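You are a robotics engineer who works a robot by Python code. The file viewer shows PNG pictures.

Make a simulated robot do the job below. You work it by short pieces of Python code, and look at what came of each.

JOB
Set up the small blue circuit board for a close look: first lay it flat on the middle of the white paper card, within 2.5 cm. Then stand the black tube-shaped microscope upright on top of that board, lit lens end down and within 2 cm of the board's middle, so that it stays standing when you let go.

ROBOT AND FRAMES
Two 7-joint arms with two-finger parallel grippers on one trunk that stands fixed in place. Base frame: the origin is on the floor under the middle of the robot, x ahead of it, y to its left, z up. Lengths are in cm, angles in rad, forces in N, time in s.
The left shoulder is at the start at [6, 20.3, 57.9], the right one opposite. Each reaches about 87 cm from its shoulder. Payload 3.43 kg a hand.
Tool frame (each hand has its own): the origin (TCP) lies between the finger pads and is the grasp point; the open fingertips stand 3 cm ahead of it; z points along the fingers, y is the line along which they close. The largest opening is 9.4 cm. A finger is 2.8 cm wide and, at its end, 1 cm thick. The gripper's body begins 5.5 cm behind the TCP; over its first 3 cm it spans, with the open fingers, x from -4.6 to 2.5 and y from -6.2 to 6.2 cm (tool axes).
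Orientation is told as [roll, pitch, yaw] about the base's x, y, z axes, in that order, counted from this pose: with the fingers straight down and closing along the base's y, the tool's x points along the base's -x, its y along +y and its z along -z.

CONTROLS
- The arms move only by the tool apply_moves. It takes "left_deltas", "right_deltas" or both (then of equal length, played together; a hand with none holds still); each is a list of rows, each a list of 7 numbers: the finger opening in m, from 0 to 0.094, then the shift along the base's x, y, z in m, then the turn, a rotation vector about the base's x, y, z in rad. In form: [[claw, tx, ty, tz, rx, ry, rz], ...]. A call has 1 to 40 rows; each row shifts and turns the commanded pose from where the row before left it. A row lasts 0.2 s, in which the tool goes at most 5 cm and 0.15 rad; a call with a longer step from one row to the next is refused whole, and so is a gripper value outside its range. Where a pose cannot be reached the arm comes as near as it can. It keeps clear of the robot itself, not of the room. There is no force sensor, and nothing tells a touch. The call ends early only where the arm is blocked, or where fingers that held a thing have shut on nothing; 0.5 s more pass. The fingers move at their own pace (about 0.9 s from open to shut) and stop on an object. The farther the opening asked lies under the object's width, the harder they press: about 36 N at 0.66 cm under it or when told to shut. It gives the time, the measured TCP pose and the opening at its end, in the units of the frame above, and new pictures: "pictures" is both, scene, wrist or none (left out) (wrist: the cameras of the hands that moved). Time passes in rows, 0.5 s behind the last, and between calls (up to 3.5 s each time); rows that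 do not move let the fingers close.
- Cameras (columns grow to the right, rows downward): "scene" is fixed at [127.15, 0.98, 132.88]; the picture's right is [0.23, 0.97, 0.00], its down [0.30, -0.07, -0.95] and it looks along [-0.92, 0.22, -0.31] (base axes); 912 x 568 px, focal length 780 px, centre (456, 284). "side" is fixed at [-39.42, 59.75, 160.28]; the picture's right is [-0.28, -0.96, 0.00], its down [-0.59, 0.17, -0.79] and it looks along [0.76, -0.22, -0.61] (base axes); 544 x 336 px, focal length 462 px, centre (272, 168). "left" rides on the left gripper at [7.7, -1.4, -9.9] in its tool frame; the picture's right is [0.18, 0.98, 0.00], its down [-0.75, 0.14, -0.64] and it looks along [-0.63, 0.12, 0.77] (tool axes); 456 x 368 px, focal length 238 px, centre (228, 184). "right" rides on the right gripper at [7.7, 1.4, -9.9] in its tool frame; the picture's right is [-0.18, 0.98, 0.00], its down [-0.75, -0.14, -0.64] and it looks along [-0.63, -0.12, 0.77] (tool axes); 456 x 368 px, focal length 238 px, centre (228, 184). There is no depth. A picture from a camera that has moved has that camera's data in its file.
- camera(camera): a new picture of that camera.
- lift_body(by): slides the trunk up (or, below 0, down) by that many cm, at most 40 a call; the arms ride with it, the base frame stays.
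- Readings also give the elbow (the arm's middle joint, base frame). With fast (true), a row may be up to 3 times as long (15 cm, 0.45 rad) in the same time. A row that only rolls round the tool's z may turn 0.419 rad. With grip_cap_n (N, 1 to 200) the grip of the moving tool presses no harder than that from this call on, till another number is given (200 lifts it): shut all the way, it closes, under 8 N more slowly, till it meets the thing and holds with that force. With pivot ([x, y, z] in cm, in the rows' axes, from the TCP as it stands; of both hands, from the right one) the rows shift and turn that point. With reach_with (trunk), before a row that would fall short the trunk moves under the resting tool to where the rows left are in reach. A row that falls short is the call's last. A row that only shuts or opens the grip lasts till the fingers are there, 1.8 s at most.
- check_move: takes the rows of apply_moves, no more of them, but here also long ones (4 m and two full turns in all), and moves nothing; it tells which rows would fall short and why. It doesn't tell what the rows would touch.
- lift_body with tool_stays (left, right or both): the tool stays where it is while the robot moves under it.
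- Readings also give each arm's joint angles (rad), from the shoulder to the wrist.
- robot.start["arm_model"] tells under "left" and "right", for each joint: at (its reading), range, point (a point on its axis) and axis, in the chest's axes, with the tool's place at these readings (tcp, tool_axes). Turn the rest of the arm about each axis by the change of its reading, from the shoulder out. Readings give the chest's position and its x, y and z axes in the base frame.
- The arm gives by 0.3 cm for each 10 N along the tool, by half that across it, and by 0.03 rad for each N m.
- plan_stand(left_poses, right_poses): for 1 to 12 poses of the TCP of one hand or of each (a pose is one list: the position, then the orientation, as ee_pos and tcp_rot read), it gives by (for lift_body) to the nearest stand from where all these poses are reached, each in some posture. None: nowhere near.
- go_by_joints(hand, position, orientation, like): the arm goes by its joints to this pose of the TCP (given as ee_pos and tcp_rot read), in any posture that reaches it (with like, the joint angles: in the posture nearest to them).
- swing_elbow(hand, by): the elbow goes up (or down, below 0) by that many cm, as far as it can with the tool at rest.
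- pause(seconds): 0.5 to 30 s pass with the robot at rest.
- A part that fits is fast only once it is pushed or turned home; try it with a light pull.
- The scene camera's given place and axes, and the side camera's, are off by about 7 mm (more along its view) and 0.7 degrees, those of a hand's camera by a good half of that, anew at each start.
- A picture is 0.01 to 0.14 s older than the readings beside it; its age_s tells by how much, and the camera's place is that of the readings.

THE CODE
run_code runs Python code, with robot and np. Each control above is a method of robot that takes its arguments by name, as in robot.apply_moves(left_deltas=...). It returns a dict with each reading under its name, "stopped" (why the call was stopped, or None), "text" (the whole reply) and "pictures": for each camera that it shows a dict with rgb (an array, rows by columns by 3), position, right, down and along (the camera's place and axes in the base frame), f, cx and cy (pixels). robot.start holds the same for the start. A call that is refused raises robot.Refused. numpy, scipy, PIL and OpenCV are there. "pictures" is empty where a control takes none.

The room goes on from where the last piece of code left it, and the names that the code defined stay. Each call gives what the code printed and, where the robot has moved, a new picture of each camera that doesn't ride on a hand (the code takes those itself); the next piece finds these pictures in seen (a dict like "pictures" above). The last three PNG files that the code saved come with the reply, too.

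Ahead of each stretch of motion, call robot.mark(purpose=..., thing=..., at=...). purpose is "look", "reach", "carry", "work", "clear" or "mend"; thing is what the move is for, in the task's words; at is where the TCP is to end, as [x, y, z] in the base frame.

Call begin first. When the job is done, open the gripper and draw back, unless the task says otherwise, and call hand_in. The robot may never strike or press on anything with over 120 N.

Request:
begin()

```text
The code runs in /workdir/runs/start0.
t: 0.0
left_ee_pos: [42.45, 20.34, 85.5]
left_tcp_rot: [0.0, 0.001, 0.0]
left_width: 9.4
left_joint angles: [-0.393, 0.206, 0.049, 1.072, -0.358, 1.993, 0.314]
left_elbow: [15.69, 27.39, 90.33]
right_ee_pos: [42.49, -20.24, 85.7]
right_tcp_rot: [-0.001, 0.001, 0.001]
right_width: 9.42
right_joint angles: [-0.339, 0.209, 0.124, 1.066, -0.374, 2.0, 0.326]
right_elbow: [15.81, -27.73, 90.09]
trunk travel left (down, up): [-13.4, 11.6]
chest position: [0.16, 0.03, 57.94]
chest axes: [[1.0, 0.0, -0.002], [0.0, 1.0, 0.0], [0.002, 0.0, 1.0]]
at 0 s; pictures: scene, side
```

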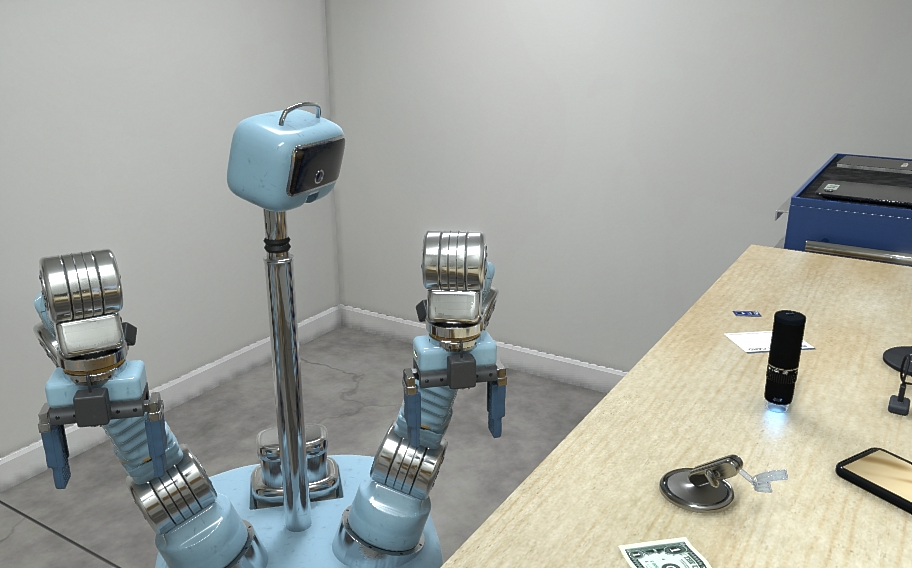

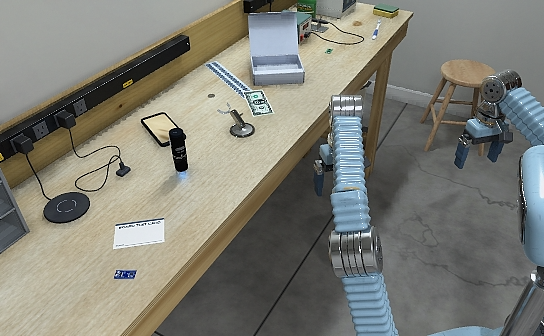

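```python
from PIL import Image
import cv2, json
print(robot.start.keys())
print(robot.start['text'])
print(robot.start['arm_model'])
P = dict(robot.start['pictures'])
for c in ['left','right']:
    r=robot.camera(camera=c); P[c]=r['pictures'][c]
for k,p in P.items():
    print(k,{a:b for a,b in p.items() if a!='rgb'})
def crop(p,box,s,name):
    im=Image.fromarray(np.asarray(p['rgb']).astype(np.uint8)).crop(box)
    im=im.resize((int(im.width*s),int(im.height*s)),Image.BICUBIC); im.save(name)
crop(P['scene'],(700,280,860,440),6,'a.png')
crop(P['side'],(90,110,230,300),6,'b.png')
crop(P['left'],(0,0,456,368),2,'c.png')
```

```text
dict_keys(['stopped', 'text', 't', 'left_ee_pos', 'left_tcp_rot', 'left_width', 'left_joint angles', 'left_elbow', 'right_ee_pos', 'right_tcp_rot', 'right_width', 'right_joint angles', 'right_elbow', 'trunk travel left (down, up)', 'chest position', 'chest axes', 'pictures', 'arm_model'])
t: 0.0
left_ee_pos: [42.45, 20.34, 85.5]
left_tcp_rot: [0.0, 0.001, 0.0]
left_width: 9.4
left_joint angles: [-0.393, 0.206, 0.049, 1.072, -0.358, 1.993, 0.314]
left_elbow: [15.69, 27.39, 90.33]
right_ee_pos: [42.49, -20.24, 85.7]
right_tcp_rot: [-0.001, 0.001, 0.001]
right_width: 9.42
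right_joint angles: [-0.339, 0.209, 0.124, 1.066, -0.374, 2.0, 0.326]
right_elbow: [15.81, -27.73, 90.09]
trunk travel left (down, up): [-13.4, 11.6]
chest position: [0.16, 0.03, 57.94]
chest axes: [[1.0, 0.0, -0.002], [0.0, 1.0, 0.0], [0.002, 0.0, 1.0]]
{'left': {'at': [-0.39252, 0.20682, 0.04939, 1.07111, -0.35832, 1.99299, 0.31451], 'range': [[-2.25147, 2.25147], [-1.46608, 2.05949], [-2.56563, 2.56563], [0.03491, 2.56563], [-2.86234, 2.86234], [-2.00713, 2.00713], [-3.00197, 3.00197]], 'point': [[5.92, 14.73, -15.09], [5.89, 20.28, 0.12], [7.82, 22.98, 9.87], [15.56, 27.57, 32.44], [23.4, 26.36, 39.73], [42.06, 20.28, 48.61], [42.08, 20.28, 41.61]], 'axis': [[-0.0019, 0.3429, 0.9394], [0.3831, 0.868, -0.3161], [-0.1878, -0.2618, -0.9467], [0.4273, 0.8461, -0.3188], [-0.8663, 0.2822, -0.4123], [0.3094, 0.9509, 0.0008], [-0.0029, 0.0001, 1.0]], 'slides': [False, False, False, False, False, False, False], 'tcp': [42.12, 20.28, 28.11], 'tool_axes': [[-1.0, 0.0, -0.0029], [0.0, 1.0, -0.0001], [0.0029, -0.0001, -1.0]]}, 'right': {'at': [-0.33859, 0.20892, 0.12305, 1.06692, -0.37333, 2.0005, 0.32673], 'range': [[-2.25147, 2.25147], [-1.46608, 2.05949], [-2.56563, 2.56563], [0.03491, 2.56563], [-2.86234, 2.86234], [-2.00713, 2.00713], [-3.00197, 3.00197]], 'point': [[5.92, -14.73, -15.09], [5.89, -20.28, 0.12], [7.88, -23.07, 9.83], [15.73, -27.81, 32.33], [23.52, -26.57, 39.67], [42.04, -20.29, 48.7], [42.07, -20.29, 41.7]], 'axis': [[0.0019, 0.3429, -0.9394], [-0.3329, 0.886, 0.3228], [0.1937, -0.2707, 0.943], [-0.4437, 0.8331, 0.3304], [0.8598, 0.2917, 0.4192], [-0.3209, 0.9471, -0.0008], [0.003, 0.0002, -1.0]], 'slides': [False, False, False, False, False, False, False], 'tcp': [42.11, -20.29, 28.2], 'tool_axes': [[-1.0, 0.0, -0.003], [0.0, 1.0, 0.0002], [0.003, 0.0002,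 -1.0]]}}
scene {'position': array([127.15,   0.98, 132.88]), 'right': array([0.231, 0.973, 0.   ]), 'down': array([ 0.3048, -0.0724, -0.9497]), 'along': array([-0.924 ,  0.2193, -0.3133]), 'f': 780.3, 'cx': 456.0, 'cy': 284.0, 'age_s': 0.098}
right {'position': array([ 34.86, -18.86,  95.59]), 'right': array([ 0.1831,  0.9831, -0.0011]), 'down': array([ 0.7539, -0.1398,  0.6419]), 'along': array([ 0.631 , -0.1183, -0.7667]), 'f': 238.4, 'cx': 228.0, 'cy': 184.0, 'age_s': 0.076}
left {'position': array([34.81, 18.86, 95.55]), 'right': array([-0.1851,  0.9827, -0.0011]), 'down': array([0.754 , 0.1427, 0.6413]), 'along': array([ 0.6303,  0.1178, -0.7673]), 'f': 238.4, 'cx': 228.0, 'cy': 184.0, 'age_s': 0.083}
side {'position': array([-39.42,  59.75, 160.28]), 'right': array([-0.2755, -0.9613,  0.    ]), 'down': array([-0.5901,  0.1691, -0.7894]), 'along': array([ 0.7589, -0.2175, -0.6139]), 'f': 461.6, 'cx': 272.0, 'cy': 168.0, 'age_s': 0.097}
at 0 s; pictures: a.png, b.png, c.png
```

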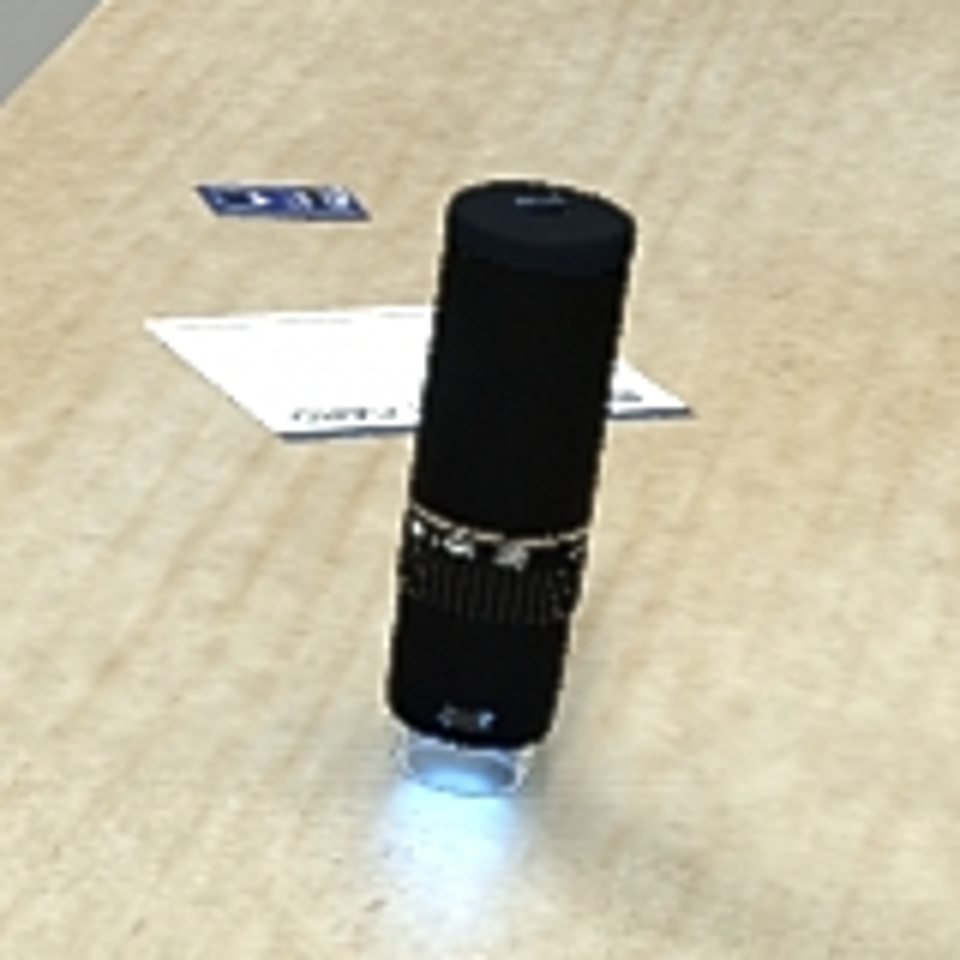

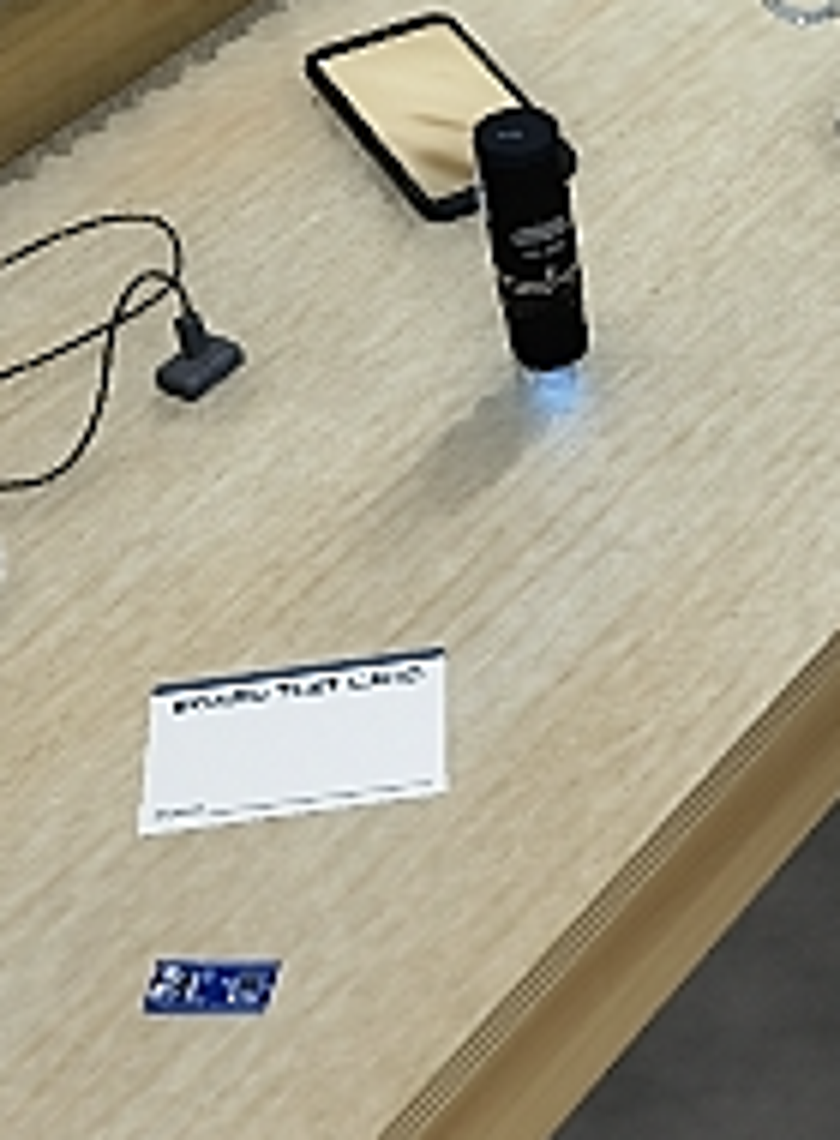

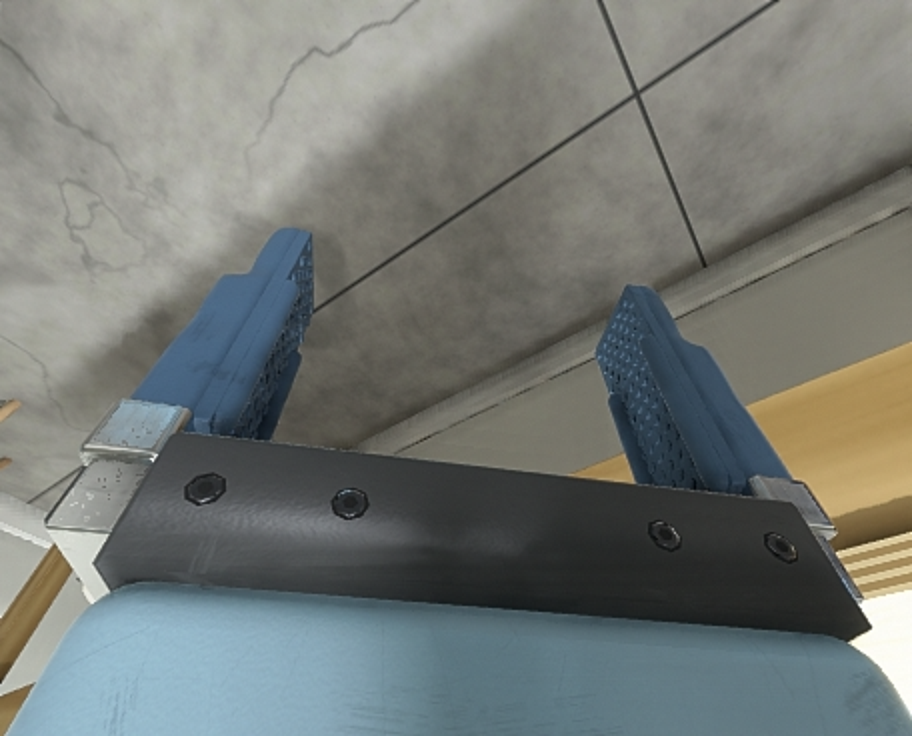

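```python
def ray(p,u,v):
    d=p['along']+p['right']*(u-p['cx'])/p['f']+p['down']*(v-p['cy'])/p['f']
    return np.array(p['position'],float), d/np.linalg.norm(d)
def tri(*obs):
    A=np.zeros((3,3));b=np.zeros(3);R=[]
    for p,u,v in obs:
        o,d=ray(p,u,v);M=np.eye(3)-np.outer(d,d);A+=M;b+=M@o;R.append((o,M))
    x=np.linalg.solve(A,b)
    return x.round(2),[round(float(np.linalg.norm(M@(x-o))),2) for o,M in R]
def onz(p,u,v,z):
    o,d=ray(p,u,v);return o+d*(z-o[2])/d[2]
def proj(p,x):
    d=np.array(x,float)-p['position'];z=d@p['along']
    return np.array([p['cx']+p['f']*(d@p['right'])/z,p['cy']+p['f']*(d@p['down'])/z])
S=P['scene'];D=P['side']
sa=lambda u,v:(S,700+u/6,280+v/6)
sb=lambda u,v:(D,90+u/6,110+v/6)
pts={'board c':((283,202),(212,987)),
'b1':((194,186),(268,1013)),'b2':((343,186),(142,1012)),'b3':((371,219),(157,961)),'b4':((219,218),(282,961)),
'card1':((144,322),(449,790)),'card4':((282,442),(444,648)),'card3':((697,414),(153,686)),
'top':((541,212),(516,133)),'base':((462,772),(556,378))}
for k,(a,b) in pts.items(): print(k,tri(sa(*a),sb(*b)))
crop(P['scene'],(725,300,770,328),20,'a.png')
crop(P['side'],(105,260,145,290),20,'b.png')
crop(P['side'],(0,0,544,336),2.5,'c.png')
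```

```text
board c (array([24.67, 71.89, 89.26]), [0.92, 0.92])
b1 (array([23.07, 70.22, 89.29]), [0.95, 0.95])
b2 (array([24.17, 74.03, 89.34]), [0.89, 0.89])
b3 (array([26.27, 73.52, 89.23]), [0.86, 0.86])
b4 (array([25.18, 69.67, 89.21]), [0.93, 0.93])
card1 (array([31.28, 63.7 , 89.24]), [0.96, 0.96])
card4 (array([38.51, 63.05, 89.14]), [0.81, 0.81])
card3 (array([39.51, 73.39, 89.16]), [0.83, 0.83])
top (array([ 54.06,  57.05, 100.98]), [0.81, 0.81])
base (array([53.8 , 57.1 , 88.96]), [0.94, 0.94])
at 0 s; pictures: a.png, b.png, c.png
```

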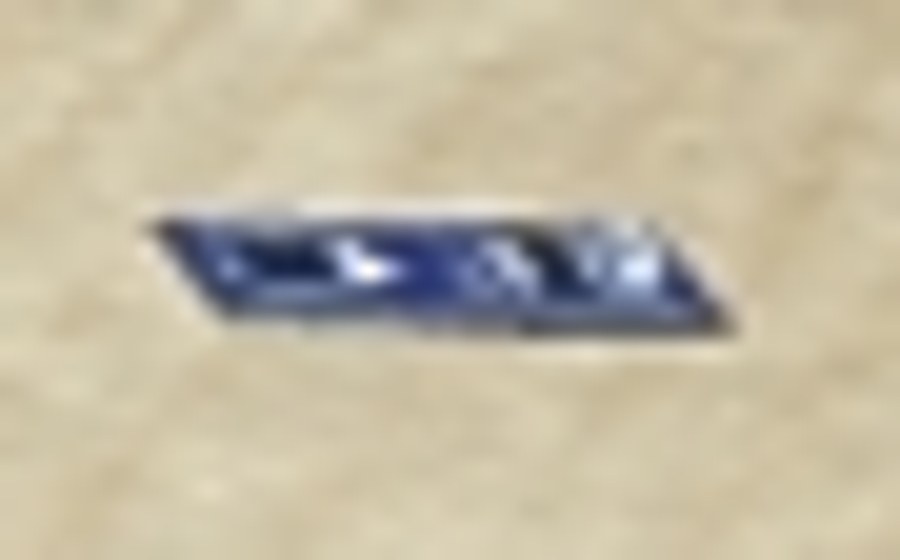

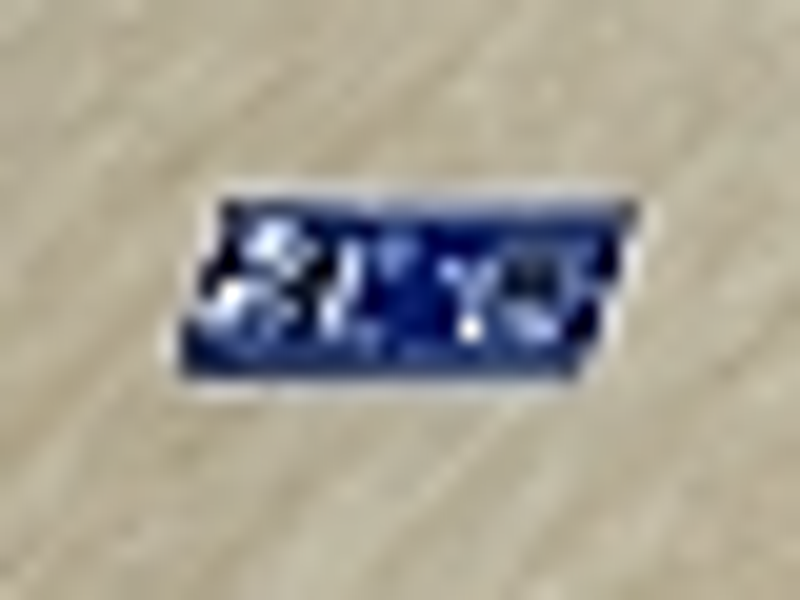

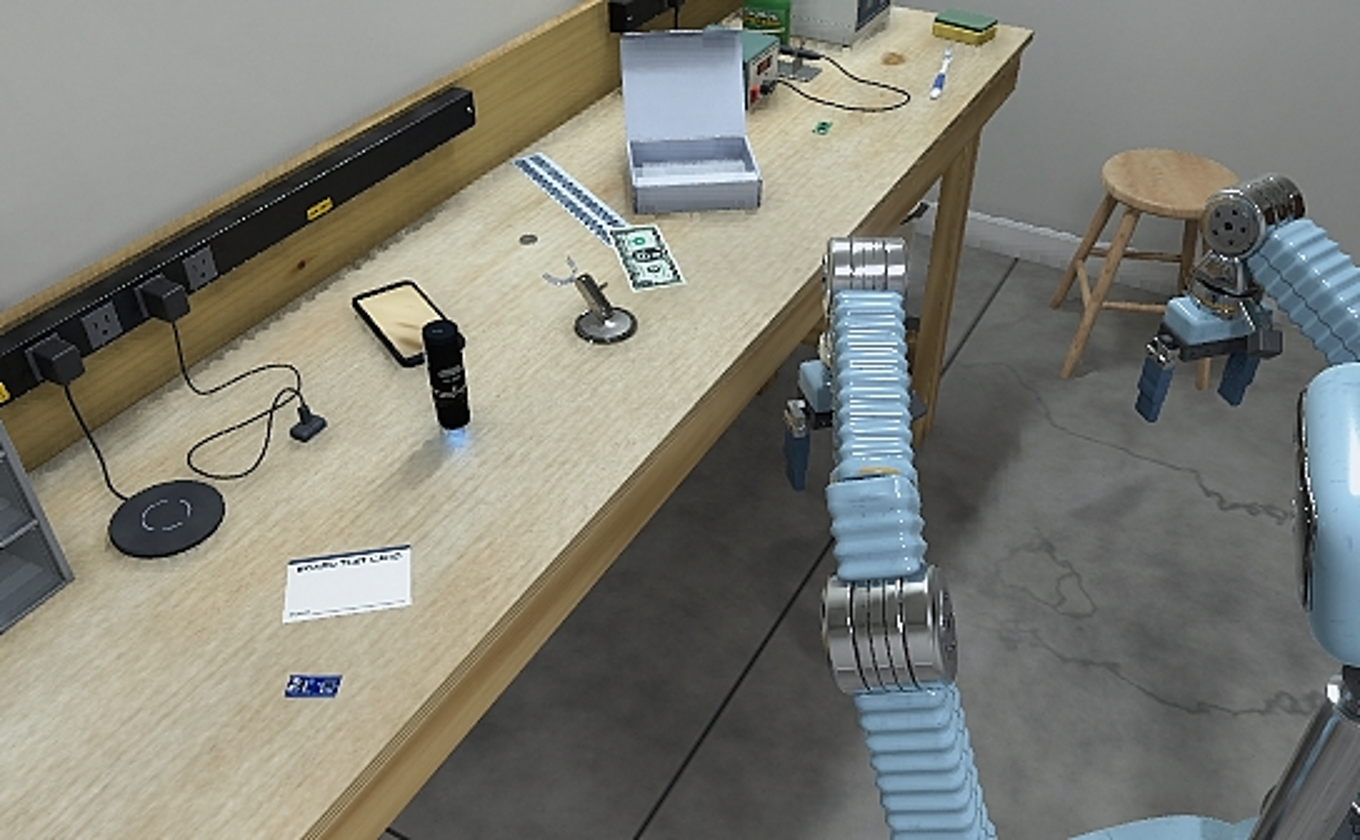

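```python
from scipy.spatial.transform import Rotation as Rot
for uv in [(300/2.5,838/2.5),(640/2.5,462/2.5),(820/2.5,265/2.5),(1032/2.5,32/2.5)]: print('edge side',onz(D,*uv,89.2).round(1))
for uv in [(445,567),(600,402),(751,245)]: print('edge scene',onz(S,*uv,89.2).round(1))
R0=np.diag([-1.,1,-1])
def Rtool(az,tilt):
    # az: heading of the fingers (deg), tilt: from straight down, outward
    return Rot.from_euler('z',az,degrees=True).as_matrix()@Rot.from_euler('y',-tilt,degrees=True).as_matrix()@R0
def rpy(R): return Rot.from_matrix(R@R0.T).as_euler('xyz')
def Rof(e): return Rot.from_euler('xyz',e).as_matrix()@R0
print(Rtool(74,20).round(2), rpy(Rtool(74,20)))
for t in [0,5,10,15,20,25,30]:
    R=Rtool(74,t);R2=Rtool(62,t)
    p=np.array([24.7,71.9,89.3])-3*R[:,2]; p2=np.array([35.4,68.5,89.3])-3*R2[:,2]
    for dz in (0,3):
        try:
            r=robot.plan_stand(left_poses=[list(p+[0,0,dz])+list(rpy(R)),list(p2+[0,0,dz])+list(rpy(R2))]); print(t,dz,r['text'])
        except robot.Refused as e: print(t,e)
crop(S,(390,320,520,460),7,'a.png')
crop(S,(25,350,185,500),6,'b.png')
crop(D,(440,100,530,180),10,'c.png')
```

```text
edge side [10.8 72.4 89.2]
edge side [43.2 40.1 89.2]
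edge side [73.2  9.8 89.2]
edge side [138.7 -56.   89.2]
edge scene [72.9 12.9 89.2]
edge scene [47.3 38.1 89.2]
edge scene [-12.8  98.1  89.2]
[[-0.26 -0.96  0.09]
 [-0.9   0.28  0.33]
 [-0.34  0.   -0.94]] [ 0.         -0.34906585  1.29154365]
0 0 by: None
0 3 by: None
5 0 by: None
5 3 by: None
10 0 by: None
10 3 by: None
15 0 by: None
15 3 by: None
20 0 by: None
20 3 by: None
25 0 by: None
25 3 by: None
30 0 by: 10.0
30 3 by: None
at 0 s; pictures: scene, side, a.png, b.png, c.png
```

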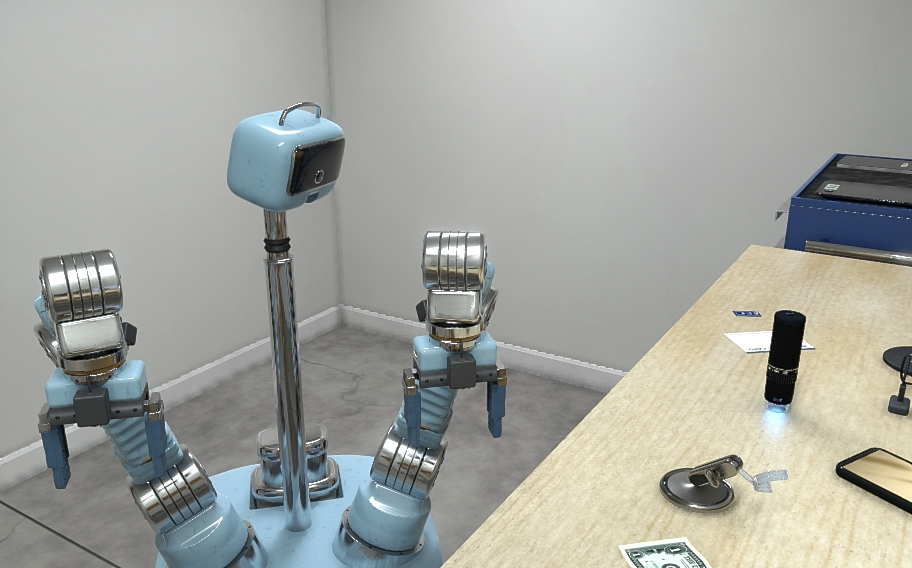

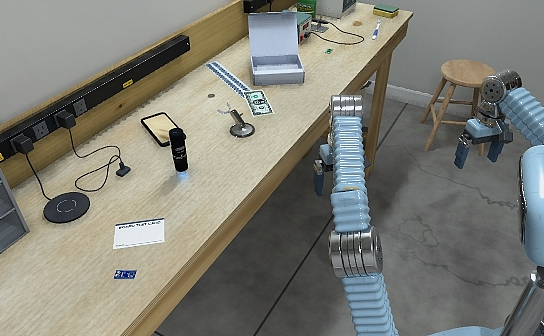

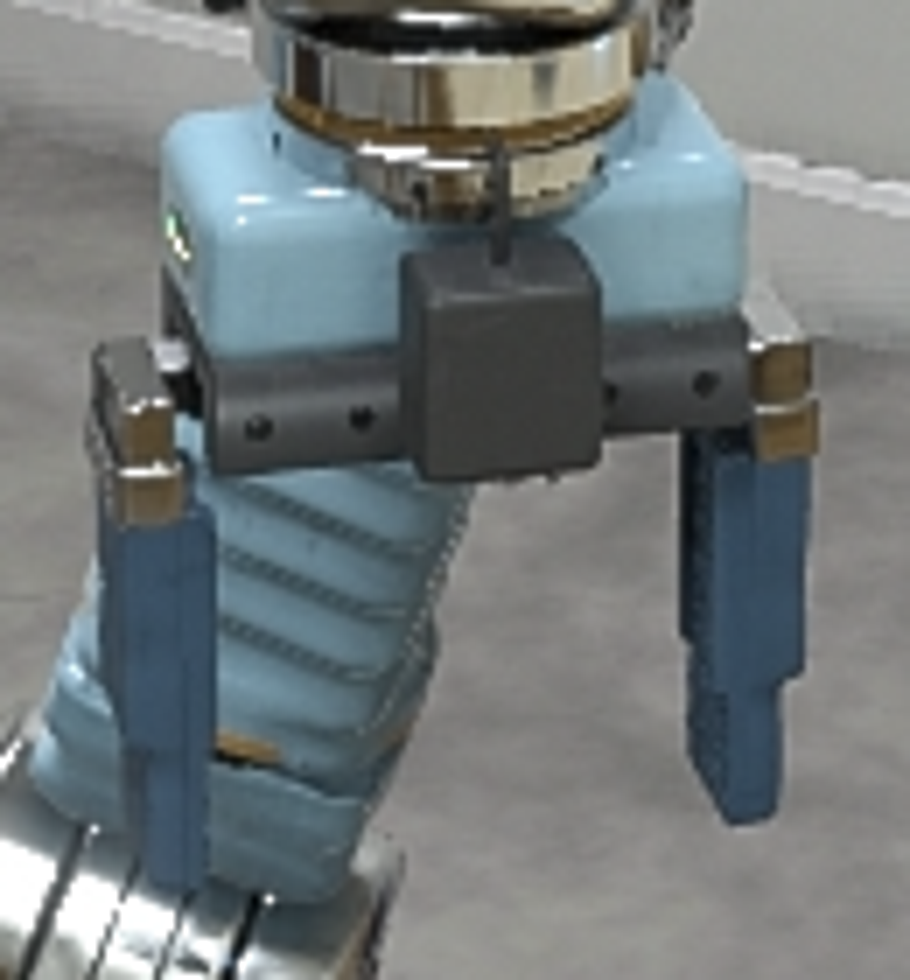

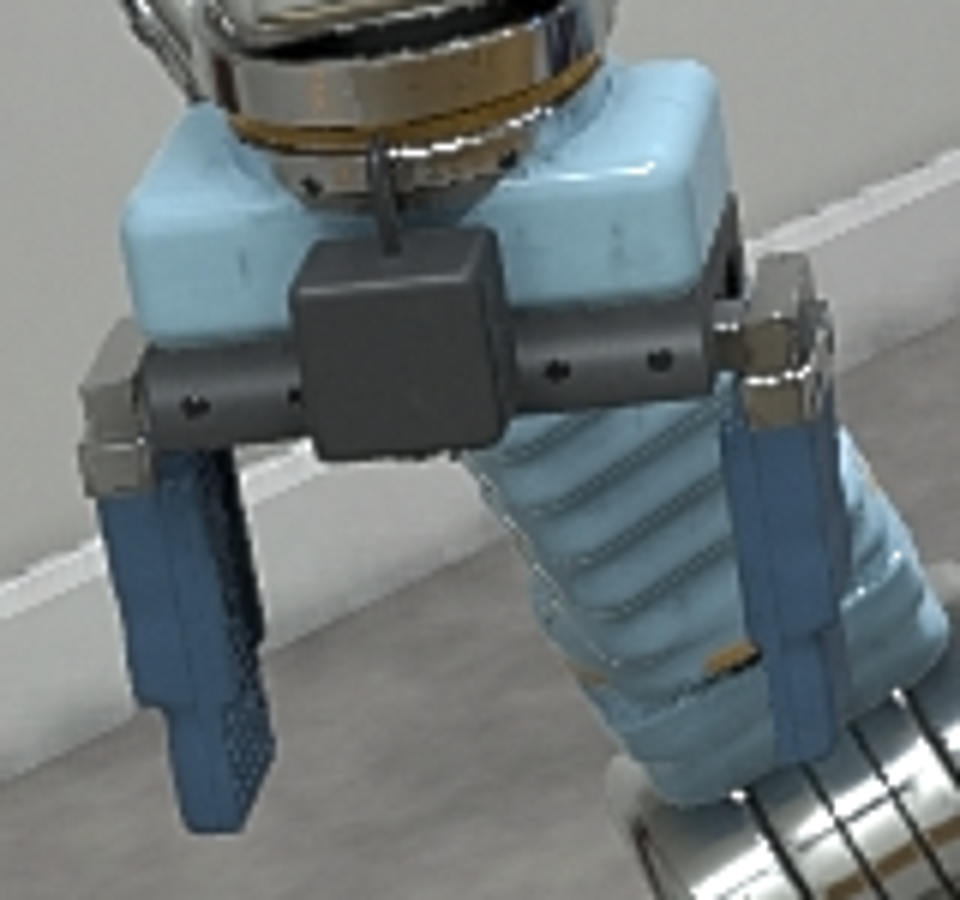

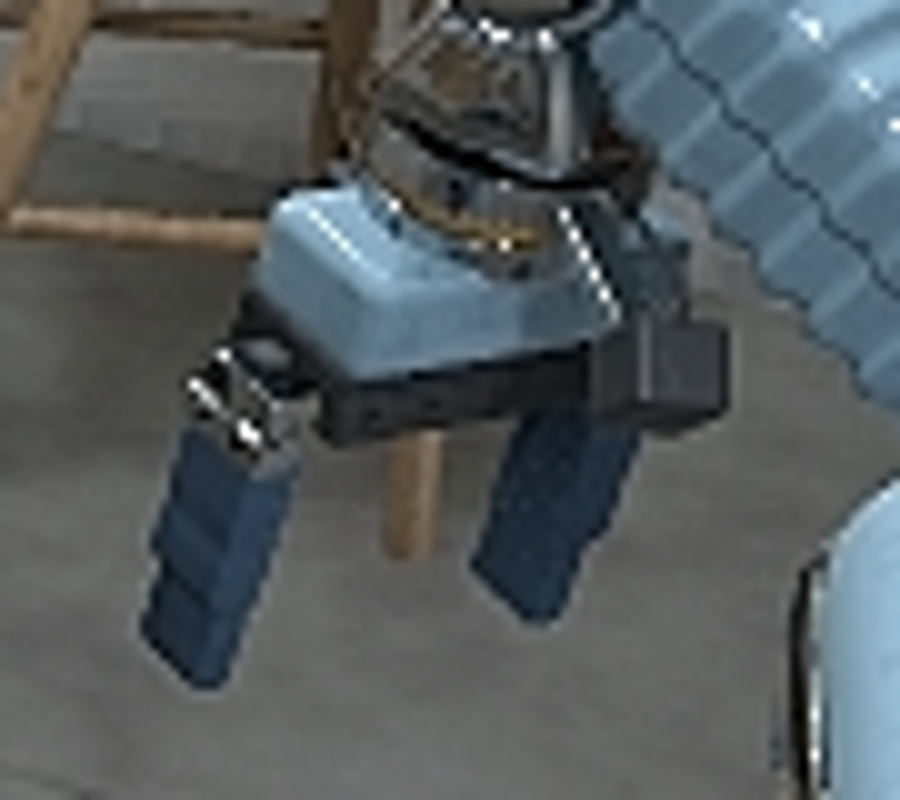

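```python
from scipy.optimize import least_squares
AM=robot.start['arm_model']['left']
def fk(q,chest=np.array([0.16,0.03,69.5])):
    T=np.eye(4);pts=[]
    for i in range(7):
        a=np.array(AM['axis'][i]);p=np.array(AM['point'][i])
        pts.append(T[:3,:3]@p+T[:3,3]+chest)
        Ri=Rot.from_rotvec(a/np.linalg.norm(a)*(q[i]-AM['at'][i])).as_matrix()
        Ti=np.eye(4);Ti[:3,:3]=Ri;Ti[:3,3]=p-Ri@p;T=T@Ti
    return T[:3,:3]@np.array(AM['tcp'])+T[:3,3]+chest, T[:3,:3]@np.array(AM['tool_axes']).T, np.array(pts)
rg=np.array(AM['range'])
def ik(p,R,q0=None,chest=np.array([0.16,0.03,69.5])):
    q0=np.array(AM['at'] if q0 is None else q0)
    def f(q):
        a,b,_=fk(q,chest);return np.r_[a-p,30*Rot.from_matrix(b@R.T).as_rotvec(),0.05*(q-q0)]
    s=least_squares(f,np.clip(q0,rg[:,0]+1e-3,rg[:,1]-1e-3),bounds=(rg[:,0],rg[:,1]));return s.x,np.linalg.norm(s.fun[:6])
for q4 in [0.035,0.2,0.3,0.4,0.5,0.6,0.8,1.0]:
    q=np.array(AM['at']);q[3]=q4;pp=fk(q)[2];print(q4,np.linalg.norm(pp[5]-pp[1]).round(2))
corner=np.array([1.4,0,3.])
for name,c,az in [('board',[24.7,71.9,89.2],74),('card',[35.4,68.5,89.2],60)]:
  for t in [10,15,20,25,30,35]:
    R=Rtool(az,t)
    for dz in (0,5):
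        p=np.array(c)-R@corner+[0,0,dz]
        q,e=ik(p,R);
        print(name,t,dz,q.round(2),round(e,2),fk(q)[2][3].round(1),robot.plan_stand(left_poses=[list(p)+list(rpy(R))])['text'])
```

```text
0.035 66.12
0.2 66.4
0.3 66.35
0.4 66.14
0.5 65.76
0.6 65.21
0.8 63.64
1.0 61.43
board 10 0 [ 1.02  0.46 -0.12  0.22 -0.14  1.96  0.08] 1.01 [15.2 45.3 91.6] by: None
board 10 5 [ 0.89  0.41 -0.62  0.22  0.22  1.97  0.03] 3.85 [14.7 44.  93.2] by: None
board 15 0 [ 0.91  0.32 -0.3   0.49 -0.07  1.76  0.08] 0.0 [13.9 42.2 95.1] by: None
board 15 5 [ 0.92  0.39 -0.38  0.22  0.02  1.92  0.06] 2.36 [14.7 43.7 93.5] by: None
board 20 0 [ 0.68  0.19 -0.51  0.76 -0.08  1.55  0.1 ] 0.0 [12.3 38.6 98.2] by: None
board 20 5 [ 0.96  0.37 -0.16  0.22 -0.16  1.87  0.08] 0.83 [14.6 43.4 93.8] by: None
board 25 0 [ 0.48  0.08 -0.62  0.95 -0.18  1.38  0.15] 0.0 [10.2 36.3 99.9] by: None
board 25 5 [ 0.75  0.22 -0.41  0.54 -0.11  1.64  0.09] 0.0 [12.8 39.4 97.5] by: None
board 30 0 [ 0.31 -0.01 -0.68  1.1  -0.32  1.25  0.24] 0.0 [  7.5  34.8 100.9] by: 10.0
board 30 5 [ 0.48  0.09 -0.59  0.8  -0.21  1.44  0.15] 0.0 [10.4 36.2 99.9] by: None
board 35 0 [ 0.19 -0.11 -0.68  1.23 -0.5   1.14  0.36] 0.0 [  4.6  34.1 101.2] by: 10.0
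board 35 5 [ 0.27 -0.03 -0.66  0.98 -0.38  1.3   0.25] 0.0 [  7.3  34.6 101. ] by: 10.0
card 10 0 [ 0.74  0.51 -0.26  0.22 -0.1   1.93  0.03] 2.04 [20.  43.2 91.3] by: None
card 10 5 [ 0.63  0.47 -0.65  0.22  0.18  1.94 -0.  ] 4.83 [19.3 42.  92.9] by: None
card 15 0 [ 0.76  0.5  -0.08  0.22 -0.25  1.88  0.05] 0.52 [19.9 43.  91.6] by: None
card 15 5 [ 0.65  0.45 -0.46  0.22  0.01  1.89  0.02] 3.32 [19.2 41.8 93.2] by: None
card 20 0 [ 0.62  0.31 -0.3   0.61 -0.17  1.61  0.08] 0.0 [16.5 39.5 96.4] by: None
card 20 5 [ 0.68  0.43 -0.25  0.22 -0.16  1.84  0.04] 1.78 [19.1 41.6 93.5] by: None
card 25 0 [ 0.46  0.19 -0.43  0.84 -0.2   1.42  0.11] 0.0 [14.1 37.  98.7] by: None
card 25 5 [ 0.7   0.42 -0.1   0.22 -0.29  1.79  0.06] 0.2 [19.  41.4 93.7] by: None
card 30 0 [ 0.33  0.1  -0.5   1.01 -0.28  1.26  0.16] 0.0 [ 11.6  35.5 100.1] by: 10.0
card 30 5 [ 0.48  0.2  -0.38  0.67 -0.23  1.49  0.1 ] 0.0 [14.5 37.2 98.5] by: None
card 35 0 [ 0.22  0.01 -0.54  1.16 -0.39  1.13  0.24] 0.0 [  9.1  34.5 100.9] by: 10.0
card 35 5 [ 0.31  0.09 -0.48  0.89 -0.32  1.31  0.16] 0.0 [ 11.6  35.3 100.2] by: None
at 0 s; pictures: scene, side
```

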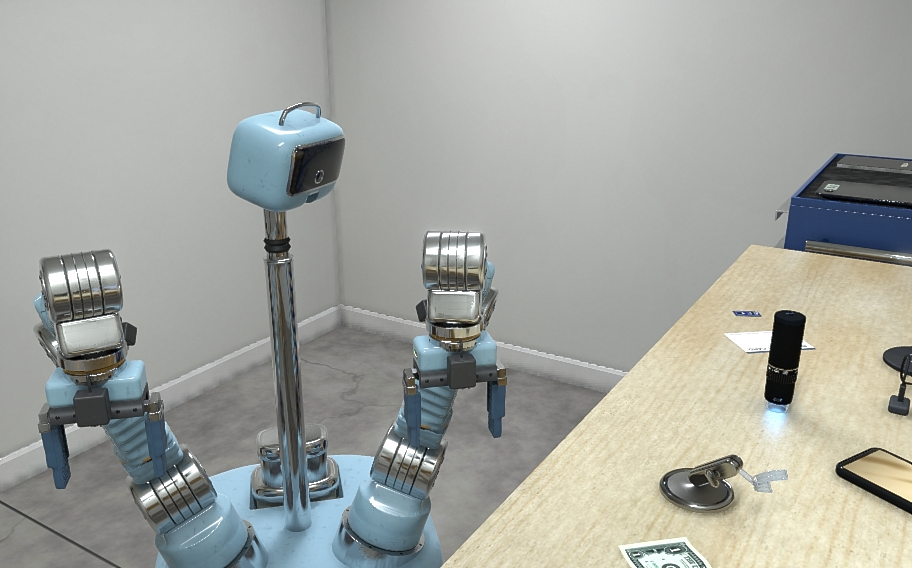

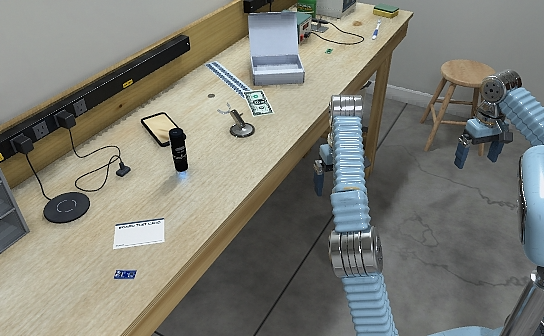

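```python
robot.mark(purpose="reach",thing="small blue circuit board",at=[24.6,71.6,92.5])
st=robot.lift_body(by=11.5);print(st['text'])
from scipy.spatial.transform import Slerp
def mkrows(p0,Ra,way,w0,step=3.5,rstep=0.12,ease=True,n=None):
    # way: list of (p,R,width cm); smooth path through the waypoints
    ps=[np.array(p0,float)]+[np.array(w[0],float) for w in way];Rs=[Ra]+[w[1] for w in way];ws=[w0]+[w[2] for w in way]
    L=[0]
    for i in range(len(way)):
        L.append(L[-1]+max(np.linalg.norm(ps[i+1]-ps[i])/step,Rot.from_matrix(Rs[i+1]@Rs[i].T).magnitude()/rstep,1e-3))
    L=np.array(L);N=n or int(np.ceil(L[-1]))+(2 if ease else 0)
    v=np.ones(N)
    if ease and N>=5: v[0]=v[-1]=.35;v[1]=v[-2]=.75
    elif ease and N>=3: v[0]=v[-1]=.5
    s=np.r_[0,np.cumsum(v)]/v.sum()*L[-1];s[-1]=L[-1]
    from scipy.interpolate import PchipInterpolator
    pp=PchipInterpolator(L,np.array(ps))(s);rr=Slerp(L,Rot.from_matrix(np.array(Rs)))(s);ww=np.interp(s,L,ws)
    return [[float(ww[i+1]/100)]+[float(x) for x in (pp[i+1]-pp[i])/100]+[float(x) for x in (rr[i+1]*rr[i].inv()).as_rotvec()] for i in range(N)]
p0=np.array(st['left_ee_pos']);Ra=Rof(st['left_tcp_rot'])
for t in [15,20,25,30]:
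    R=Rtool(74,t);g=np.array([24.7,71.9,89.2])-R@corner
    R2=Rtool(62,t);g2=np.array([35.4,68.5,89.2])-R2@corner
    rows=mkrows(p0,Ra,[([27,57,99],Rtool(64,22),5),(g+[-.5,-2,3],R,4),(g,R,4),(g+[0,0,2],R,4),(g2+[0,0,2],R2,4),(g2,R2,4)],9.4)
    print(t,len(rows),robot.check_move(left_deltas=rows)['text'])
```

```text
t: 1.9
left_ee_pos: [42.48, 20.23, 97.1]
left_tcp_rot: [0.0, 0.001, 0.0]
left_width: 9.4
left_joint angles: [-0.398, 0.208, 0.042, 1.072, -0.356, 1.993, 0.314]
left_elbow: [15.74, 27.46, 101.98]
right_ee_pos: [42.45, -20.33, 97.03]
right_tcp_rot: [-0.001, 0.001, 0.001]
right_width: 9.42
right_joint angles: [-0.34, 0.208, 0.119, 1.068, -0.372, 2.0, 0.325]
right_elbow: [15.89, -27.72, 101.69]
trunk travel left (down, up): [-24.9, 0.1]
chest position: [0.05, -0.01, 69.2]
chest axes: [[1.0, 0.0, -0.0021], [0.0, 1.0, 0.0], [0.0021, 0.0, 1.0]]
15 23 left hand would fall short: row 18, 19, 20, 21 (row 18: the arm is stretched; short by 1.2 cm and 0.0 rad; no clear posture reaches the last pose from here; it does with the tool turned by [0.489, 0.14, 0.105] rad about the base axes; with reach_with the robot looks for a place from which the rows are in reach)
20 23 every row is in reach
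25 23 every row is in reach
30 23 every row is in reach
at 2 s; pictures: scene, side
```

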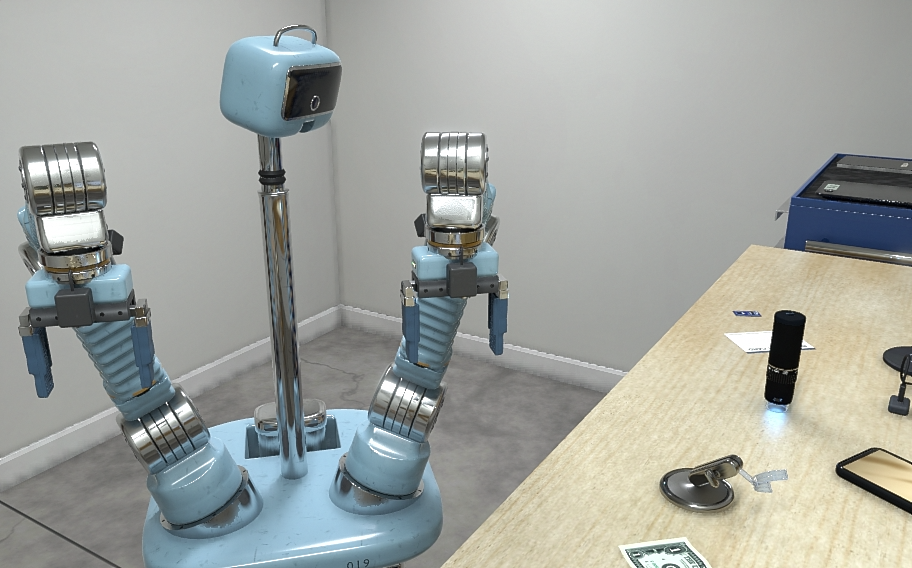

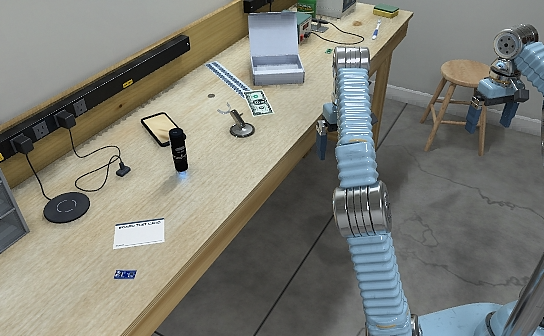

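```python
LOG=[]
cmd={'p':p0.copy(),'R':Ra.copy(),'w':9.4}
def go(way,check=True,kw={},**k):
    global st
    rows=mkrows(cmd['p'],cmd['R'],way,cmd['w'],**k)
    if check:
        c=robot.check_move(left_deltas=rows)['text']
        if 'every row is in reach' not in c: print('NOT MOVED',c);return None
    st=robot.apply_moves(left_deltas=rows,pictures='both',**kw)
    cmd.update(p=np.array(way[-1][0],float),R=way[-1][1],w=way[-1][2])
    LOG.append(st);print(st['text']);print('stopped',st['stopped'],'cmd',cmd['p'].round(2),rpy(cmd['R']).round(3),'rows',len(rows),'log',len(LOG)-1, list(st['pictures']))
    return st
seen0=dict(seen)
go([([27,57,99],Rtool(60,20),6.5)])
crop(st['pictures']['left'],(0,0,456,368),2.5,'a.png')
```

```text
t: 5.9
left_ee_pos: [26.59, 57.03, 99.21]
left_tcp_rot: [-0.003, -0.348, 1.048]
left_width: 6.5
left_joint angles: [-0.007, -0.183, -0.417, 1.068, -0.578, 1.724, 0.349]
left_elbow: [2.92, 33.45, 101.22]
right_ee_pos: [42.42, -20.19, 97.13]
right_tcp_rot: [-0.001, 0.001, 0.001]
right_width: 9.42
right_joint angles: [-0.342, 0.211, 0.119, 1.063, -0.372, 2.002, 0.325]
right_elbow: [15.85, -27.55, 101.42]
left joints allow a turn about the tool's z of: [3.491, -2.618]
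trunk travel left (down, up): [-24.9, 0.1]
chest position: [0.01, 0.04, 69.21]
chest axes: [[1.0, 0.0, -0.0014], [0.0, 1.0, -0.0007], [0.0014, 0.0007, 1.0]]
stopped None cmd [27. 57. 99.] [ 0.    -0.349  1.047] rows 14 log 0 ['scene', 'left']
at 6 s; pictures: scene, side, a.png
```

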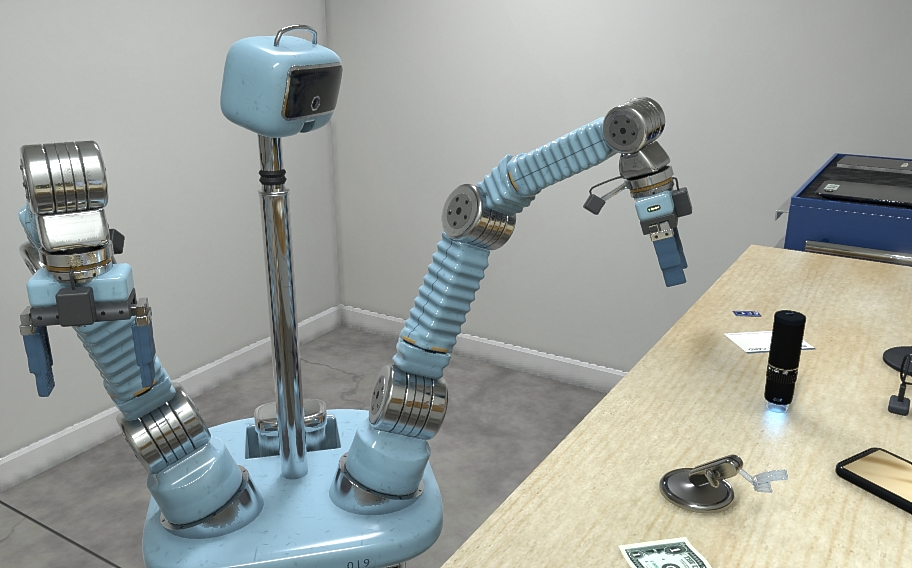

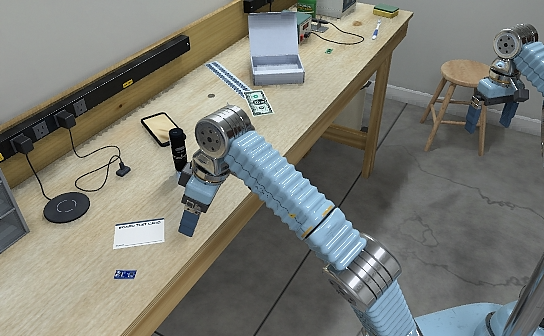

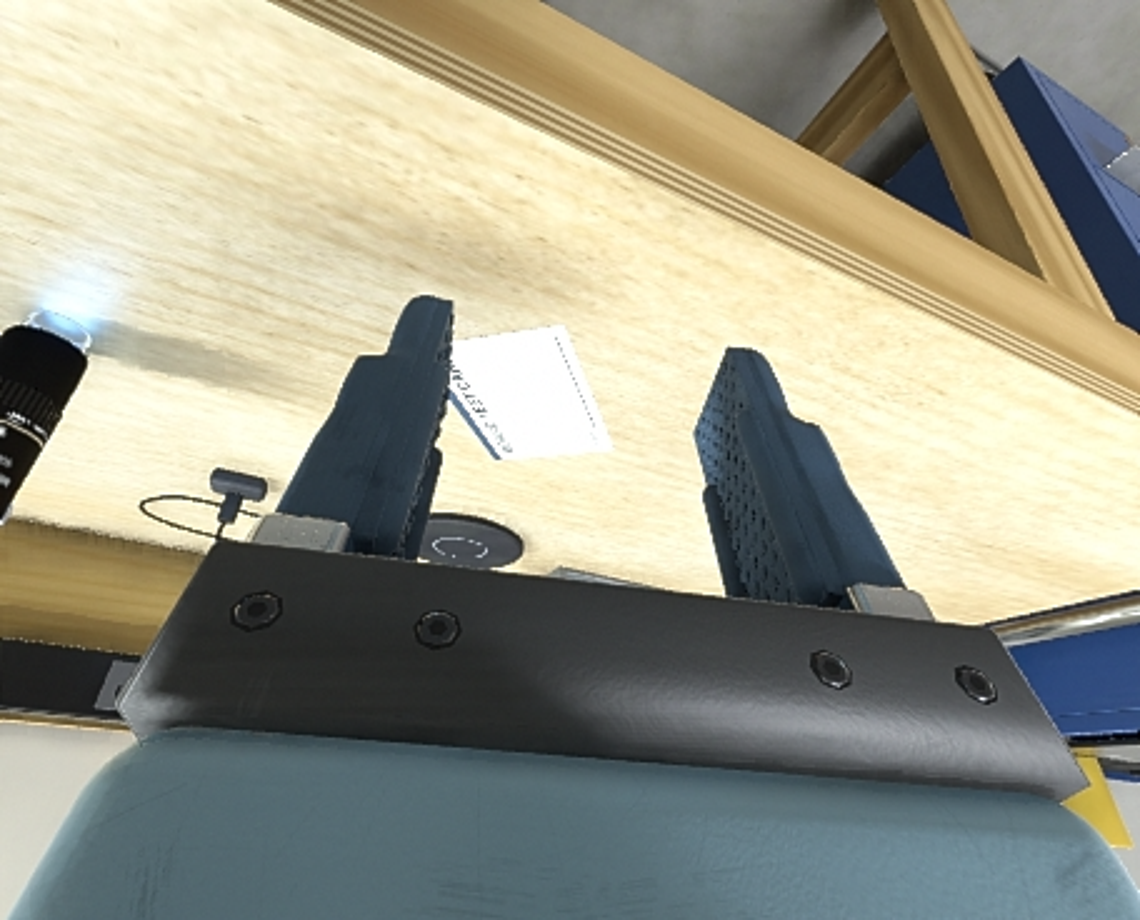

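```python
H0=st['pictures']['left'];seen1=dict(seen)
h=lambda H,u,v,s=2.5:(H,u/s,v/s)
print(tri(h(H0,563,325),sa(144,322),sb(449,790)), tri(h(H0,563,325),sa(144,322)),tri(h(H0,563,325),sb(449,790)))
print(tri(h(H0,497,460),sa(697,414),sb(153,686)))
for z in (88.5,89.2,90):
    c=[onz(*h(H0,*uv),z) for uv in [(563,325),(612,450),(497,460)]];print(z,np.round(c,2).tolist(),np.linalg.norm(c[0]-c[1]),np.linalg.norm(c[2]-c[1]))
def toolpt(s,x,side='left'): return np.array(s[side+'_ee_pos'])+Rof(s[side+'_tcp_rot'])@np.array(x,float)
for x in (1.4,-1.4):
    for y in (-3.25,3.25): print(x,y,(proj(H0,toolpt(st,[x,y,3]))*2.5).round(0),proj(S,toolpt(st,[x,y,3])).round(1),proj(D,toolpt(st,[x,y,3])).round(1))
crop(seen['scene'],(640,230,710,300),12,'a.png')
crop(seen['side'],(165,185,225,245),14,'b.png')
crop(H0,(140,100,340,240),6,'c.png')
```

```text
(array([30.66, 63.85, 89.15]), [0.57, 1.12, 0.96]) (array([30.48, 64.84, 88.72]), [0.57, 0.57]) (array([29.7 , 62.83, 90.02]), [0.05, 0.05])
(array([38.76, 73.66, 88.93]), [0.81, 1.05, 0.97])
88.5 [[30.32, 64.26, 88.5], [31.2, 74.37, 88.5], [38.09, 73.79, 88.5]] 10.14397475508361 6.914304747664072
89.2 [[30.02, 63.58, 89.2], [30.85, 73.28, 89.2], [37.47, 72.73, 89.2]] 9.738215764880259 6.637732557757514
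90 [[29.66, 62.8, 90.0], [30.46, 72.04, 90.0], [36.76, 71.51, 90.0]] 9.274491204647877 6.321650055007152
1.4 -3.25 [443. 289.] [662.1 293.2] [199.8 215.3]
1.4 3.25 [715. 335.] [664.1 280.2] [187.4 238.4]
-1.4 -3.25 [438. 390.] [681.4 288.6] [187.  209.7]
-1.4 3.25 [680. 427.] [682.4 275.7] [173.8 232.5]
at 6 s; pictures: a.png, b.png, c.png
```

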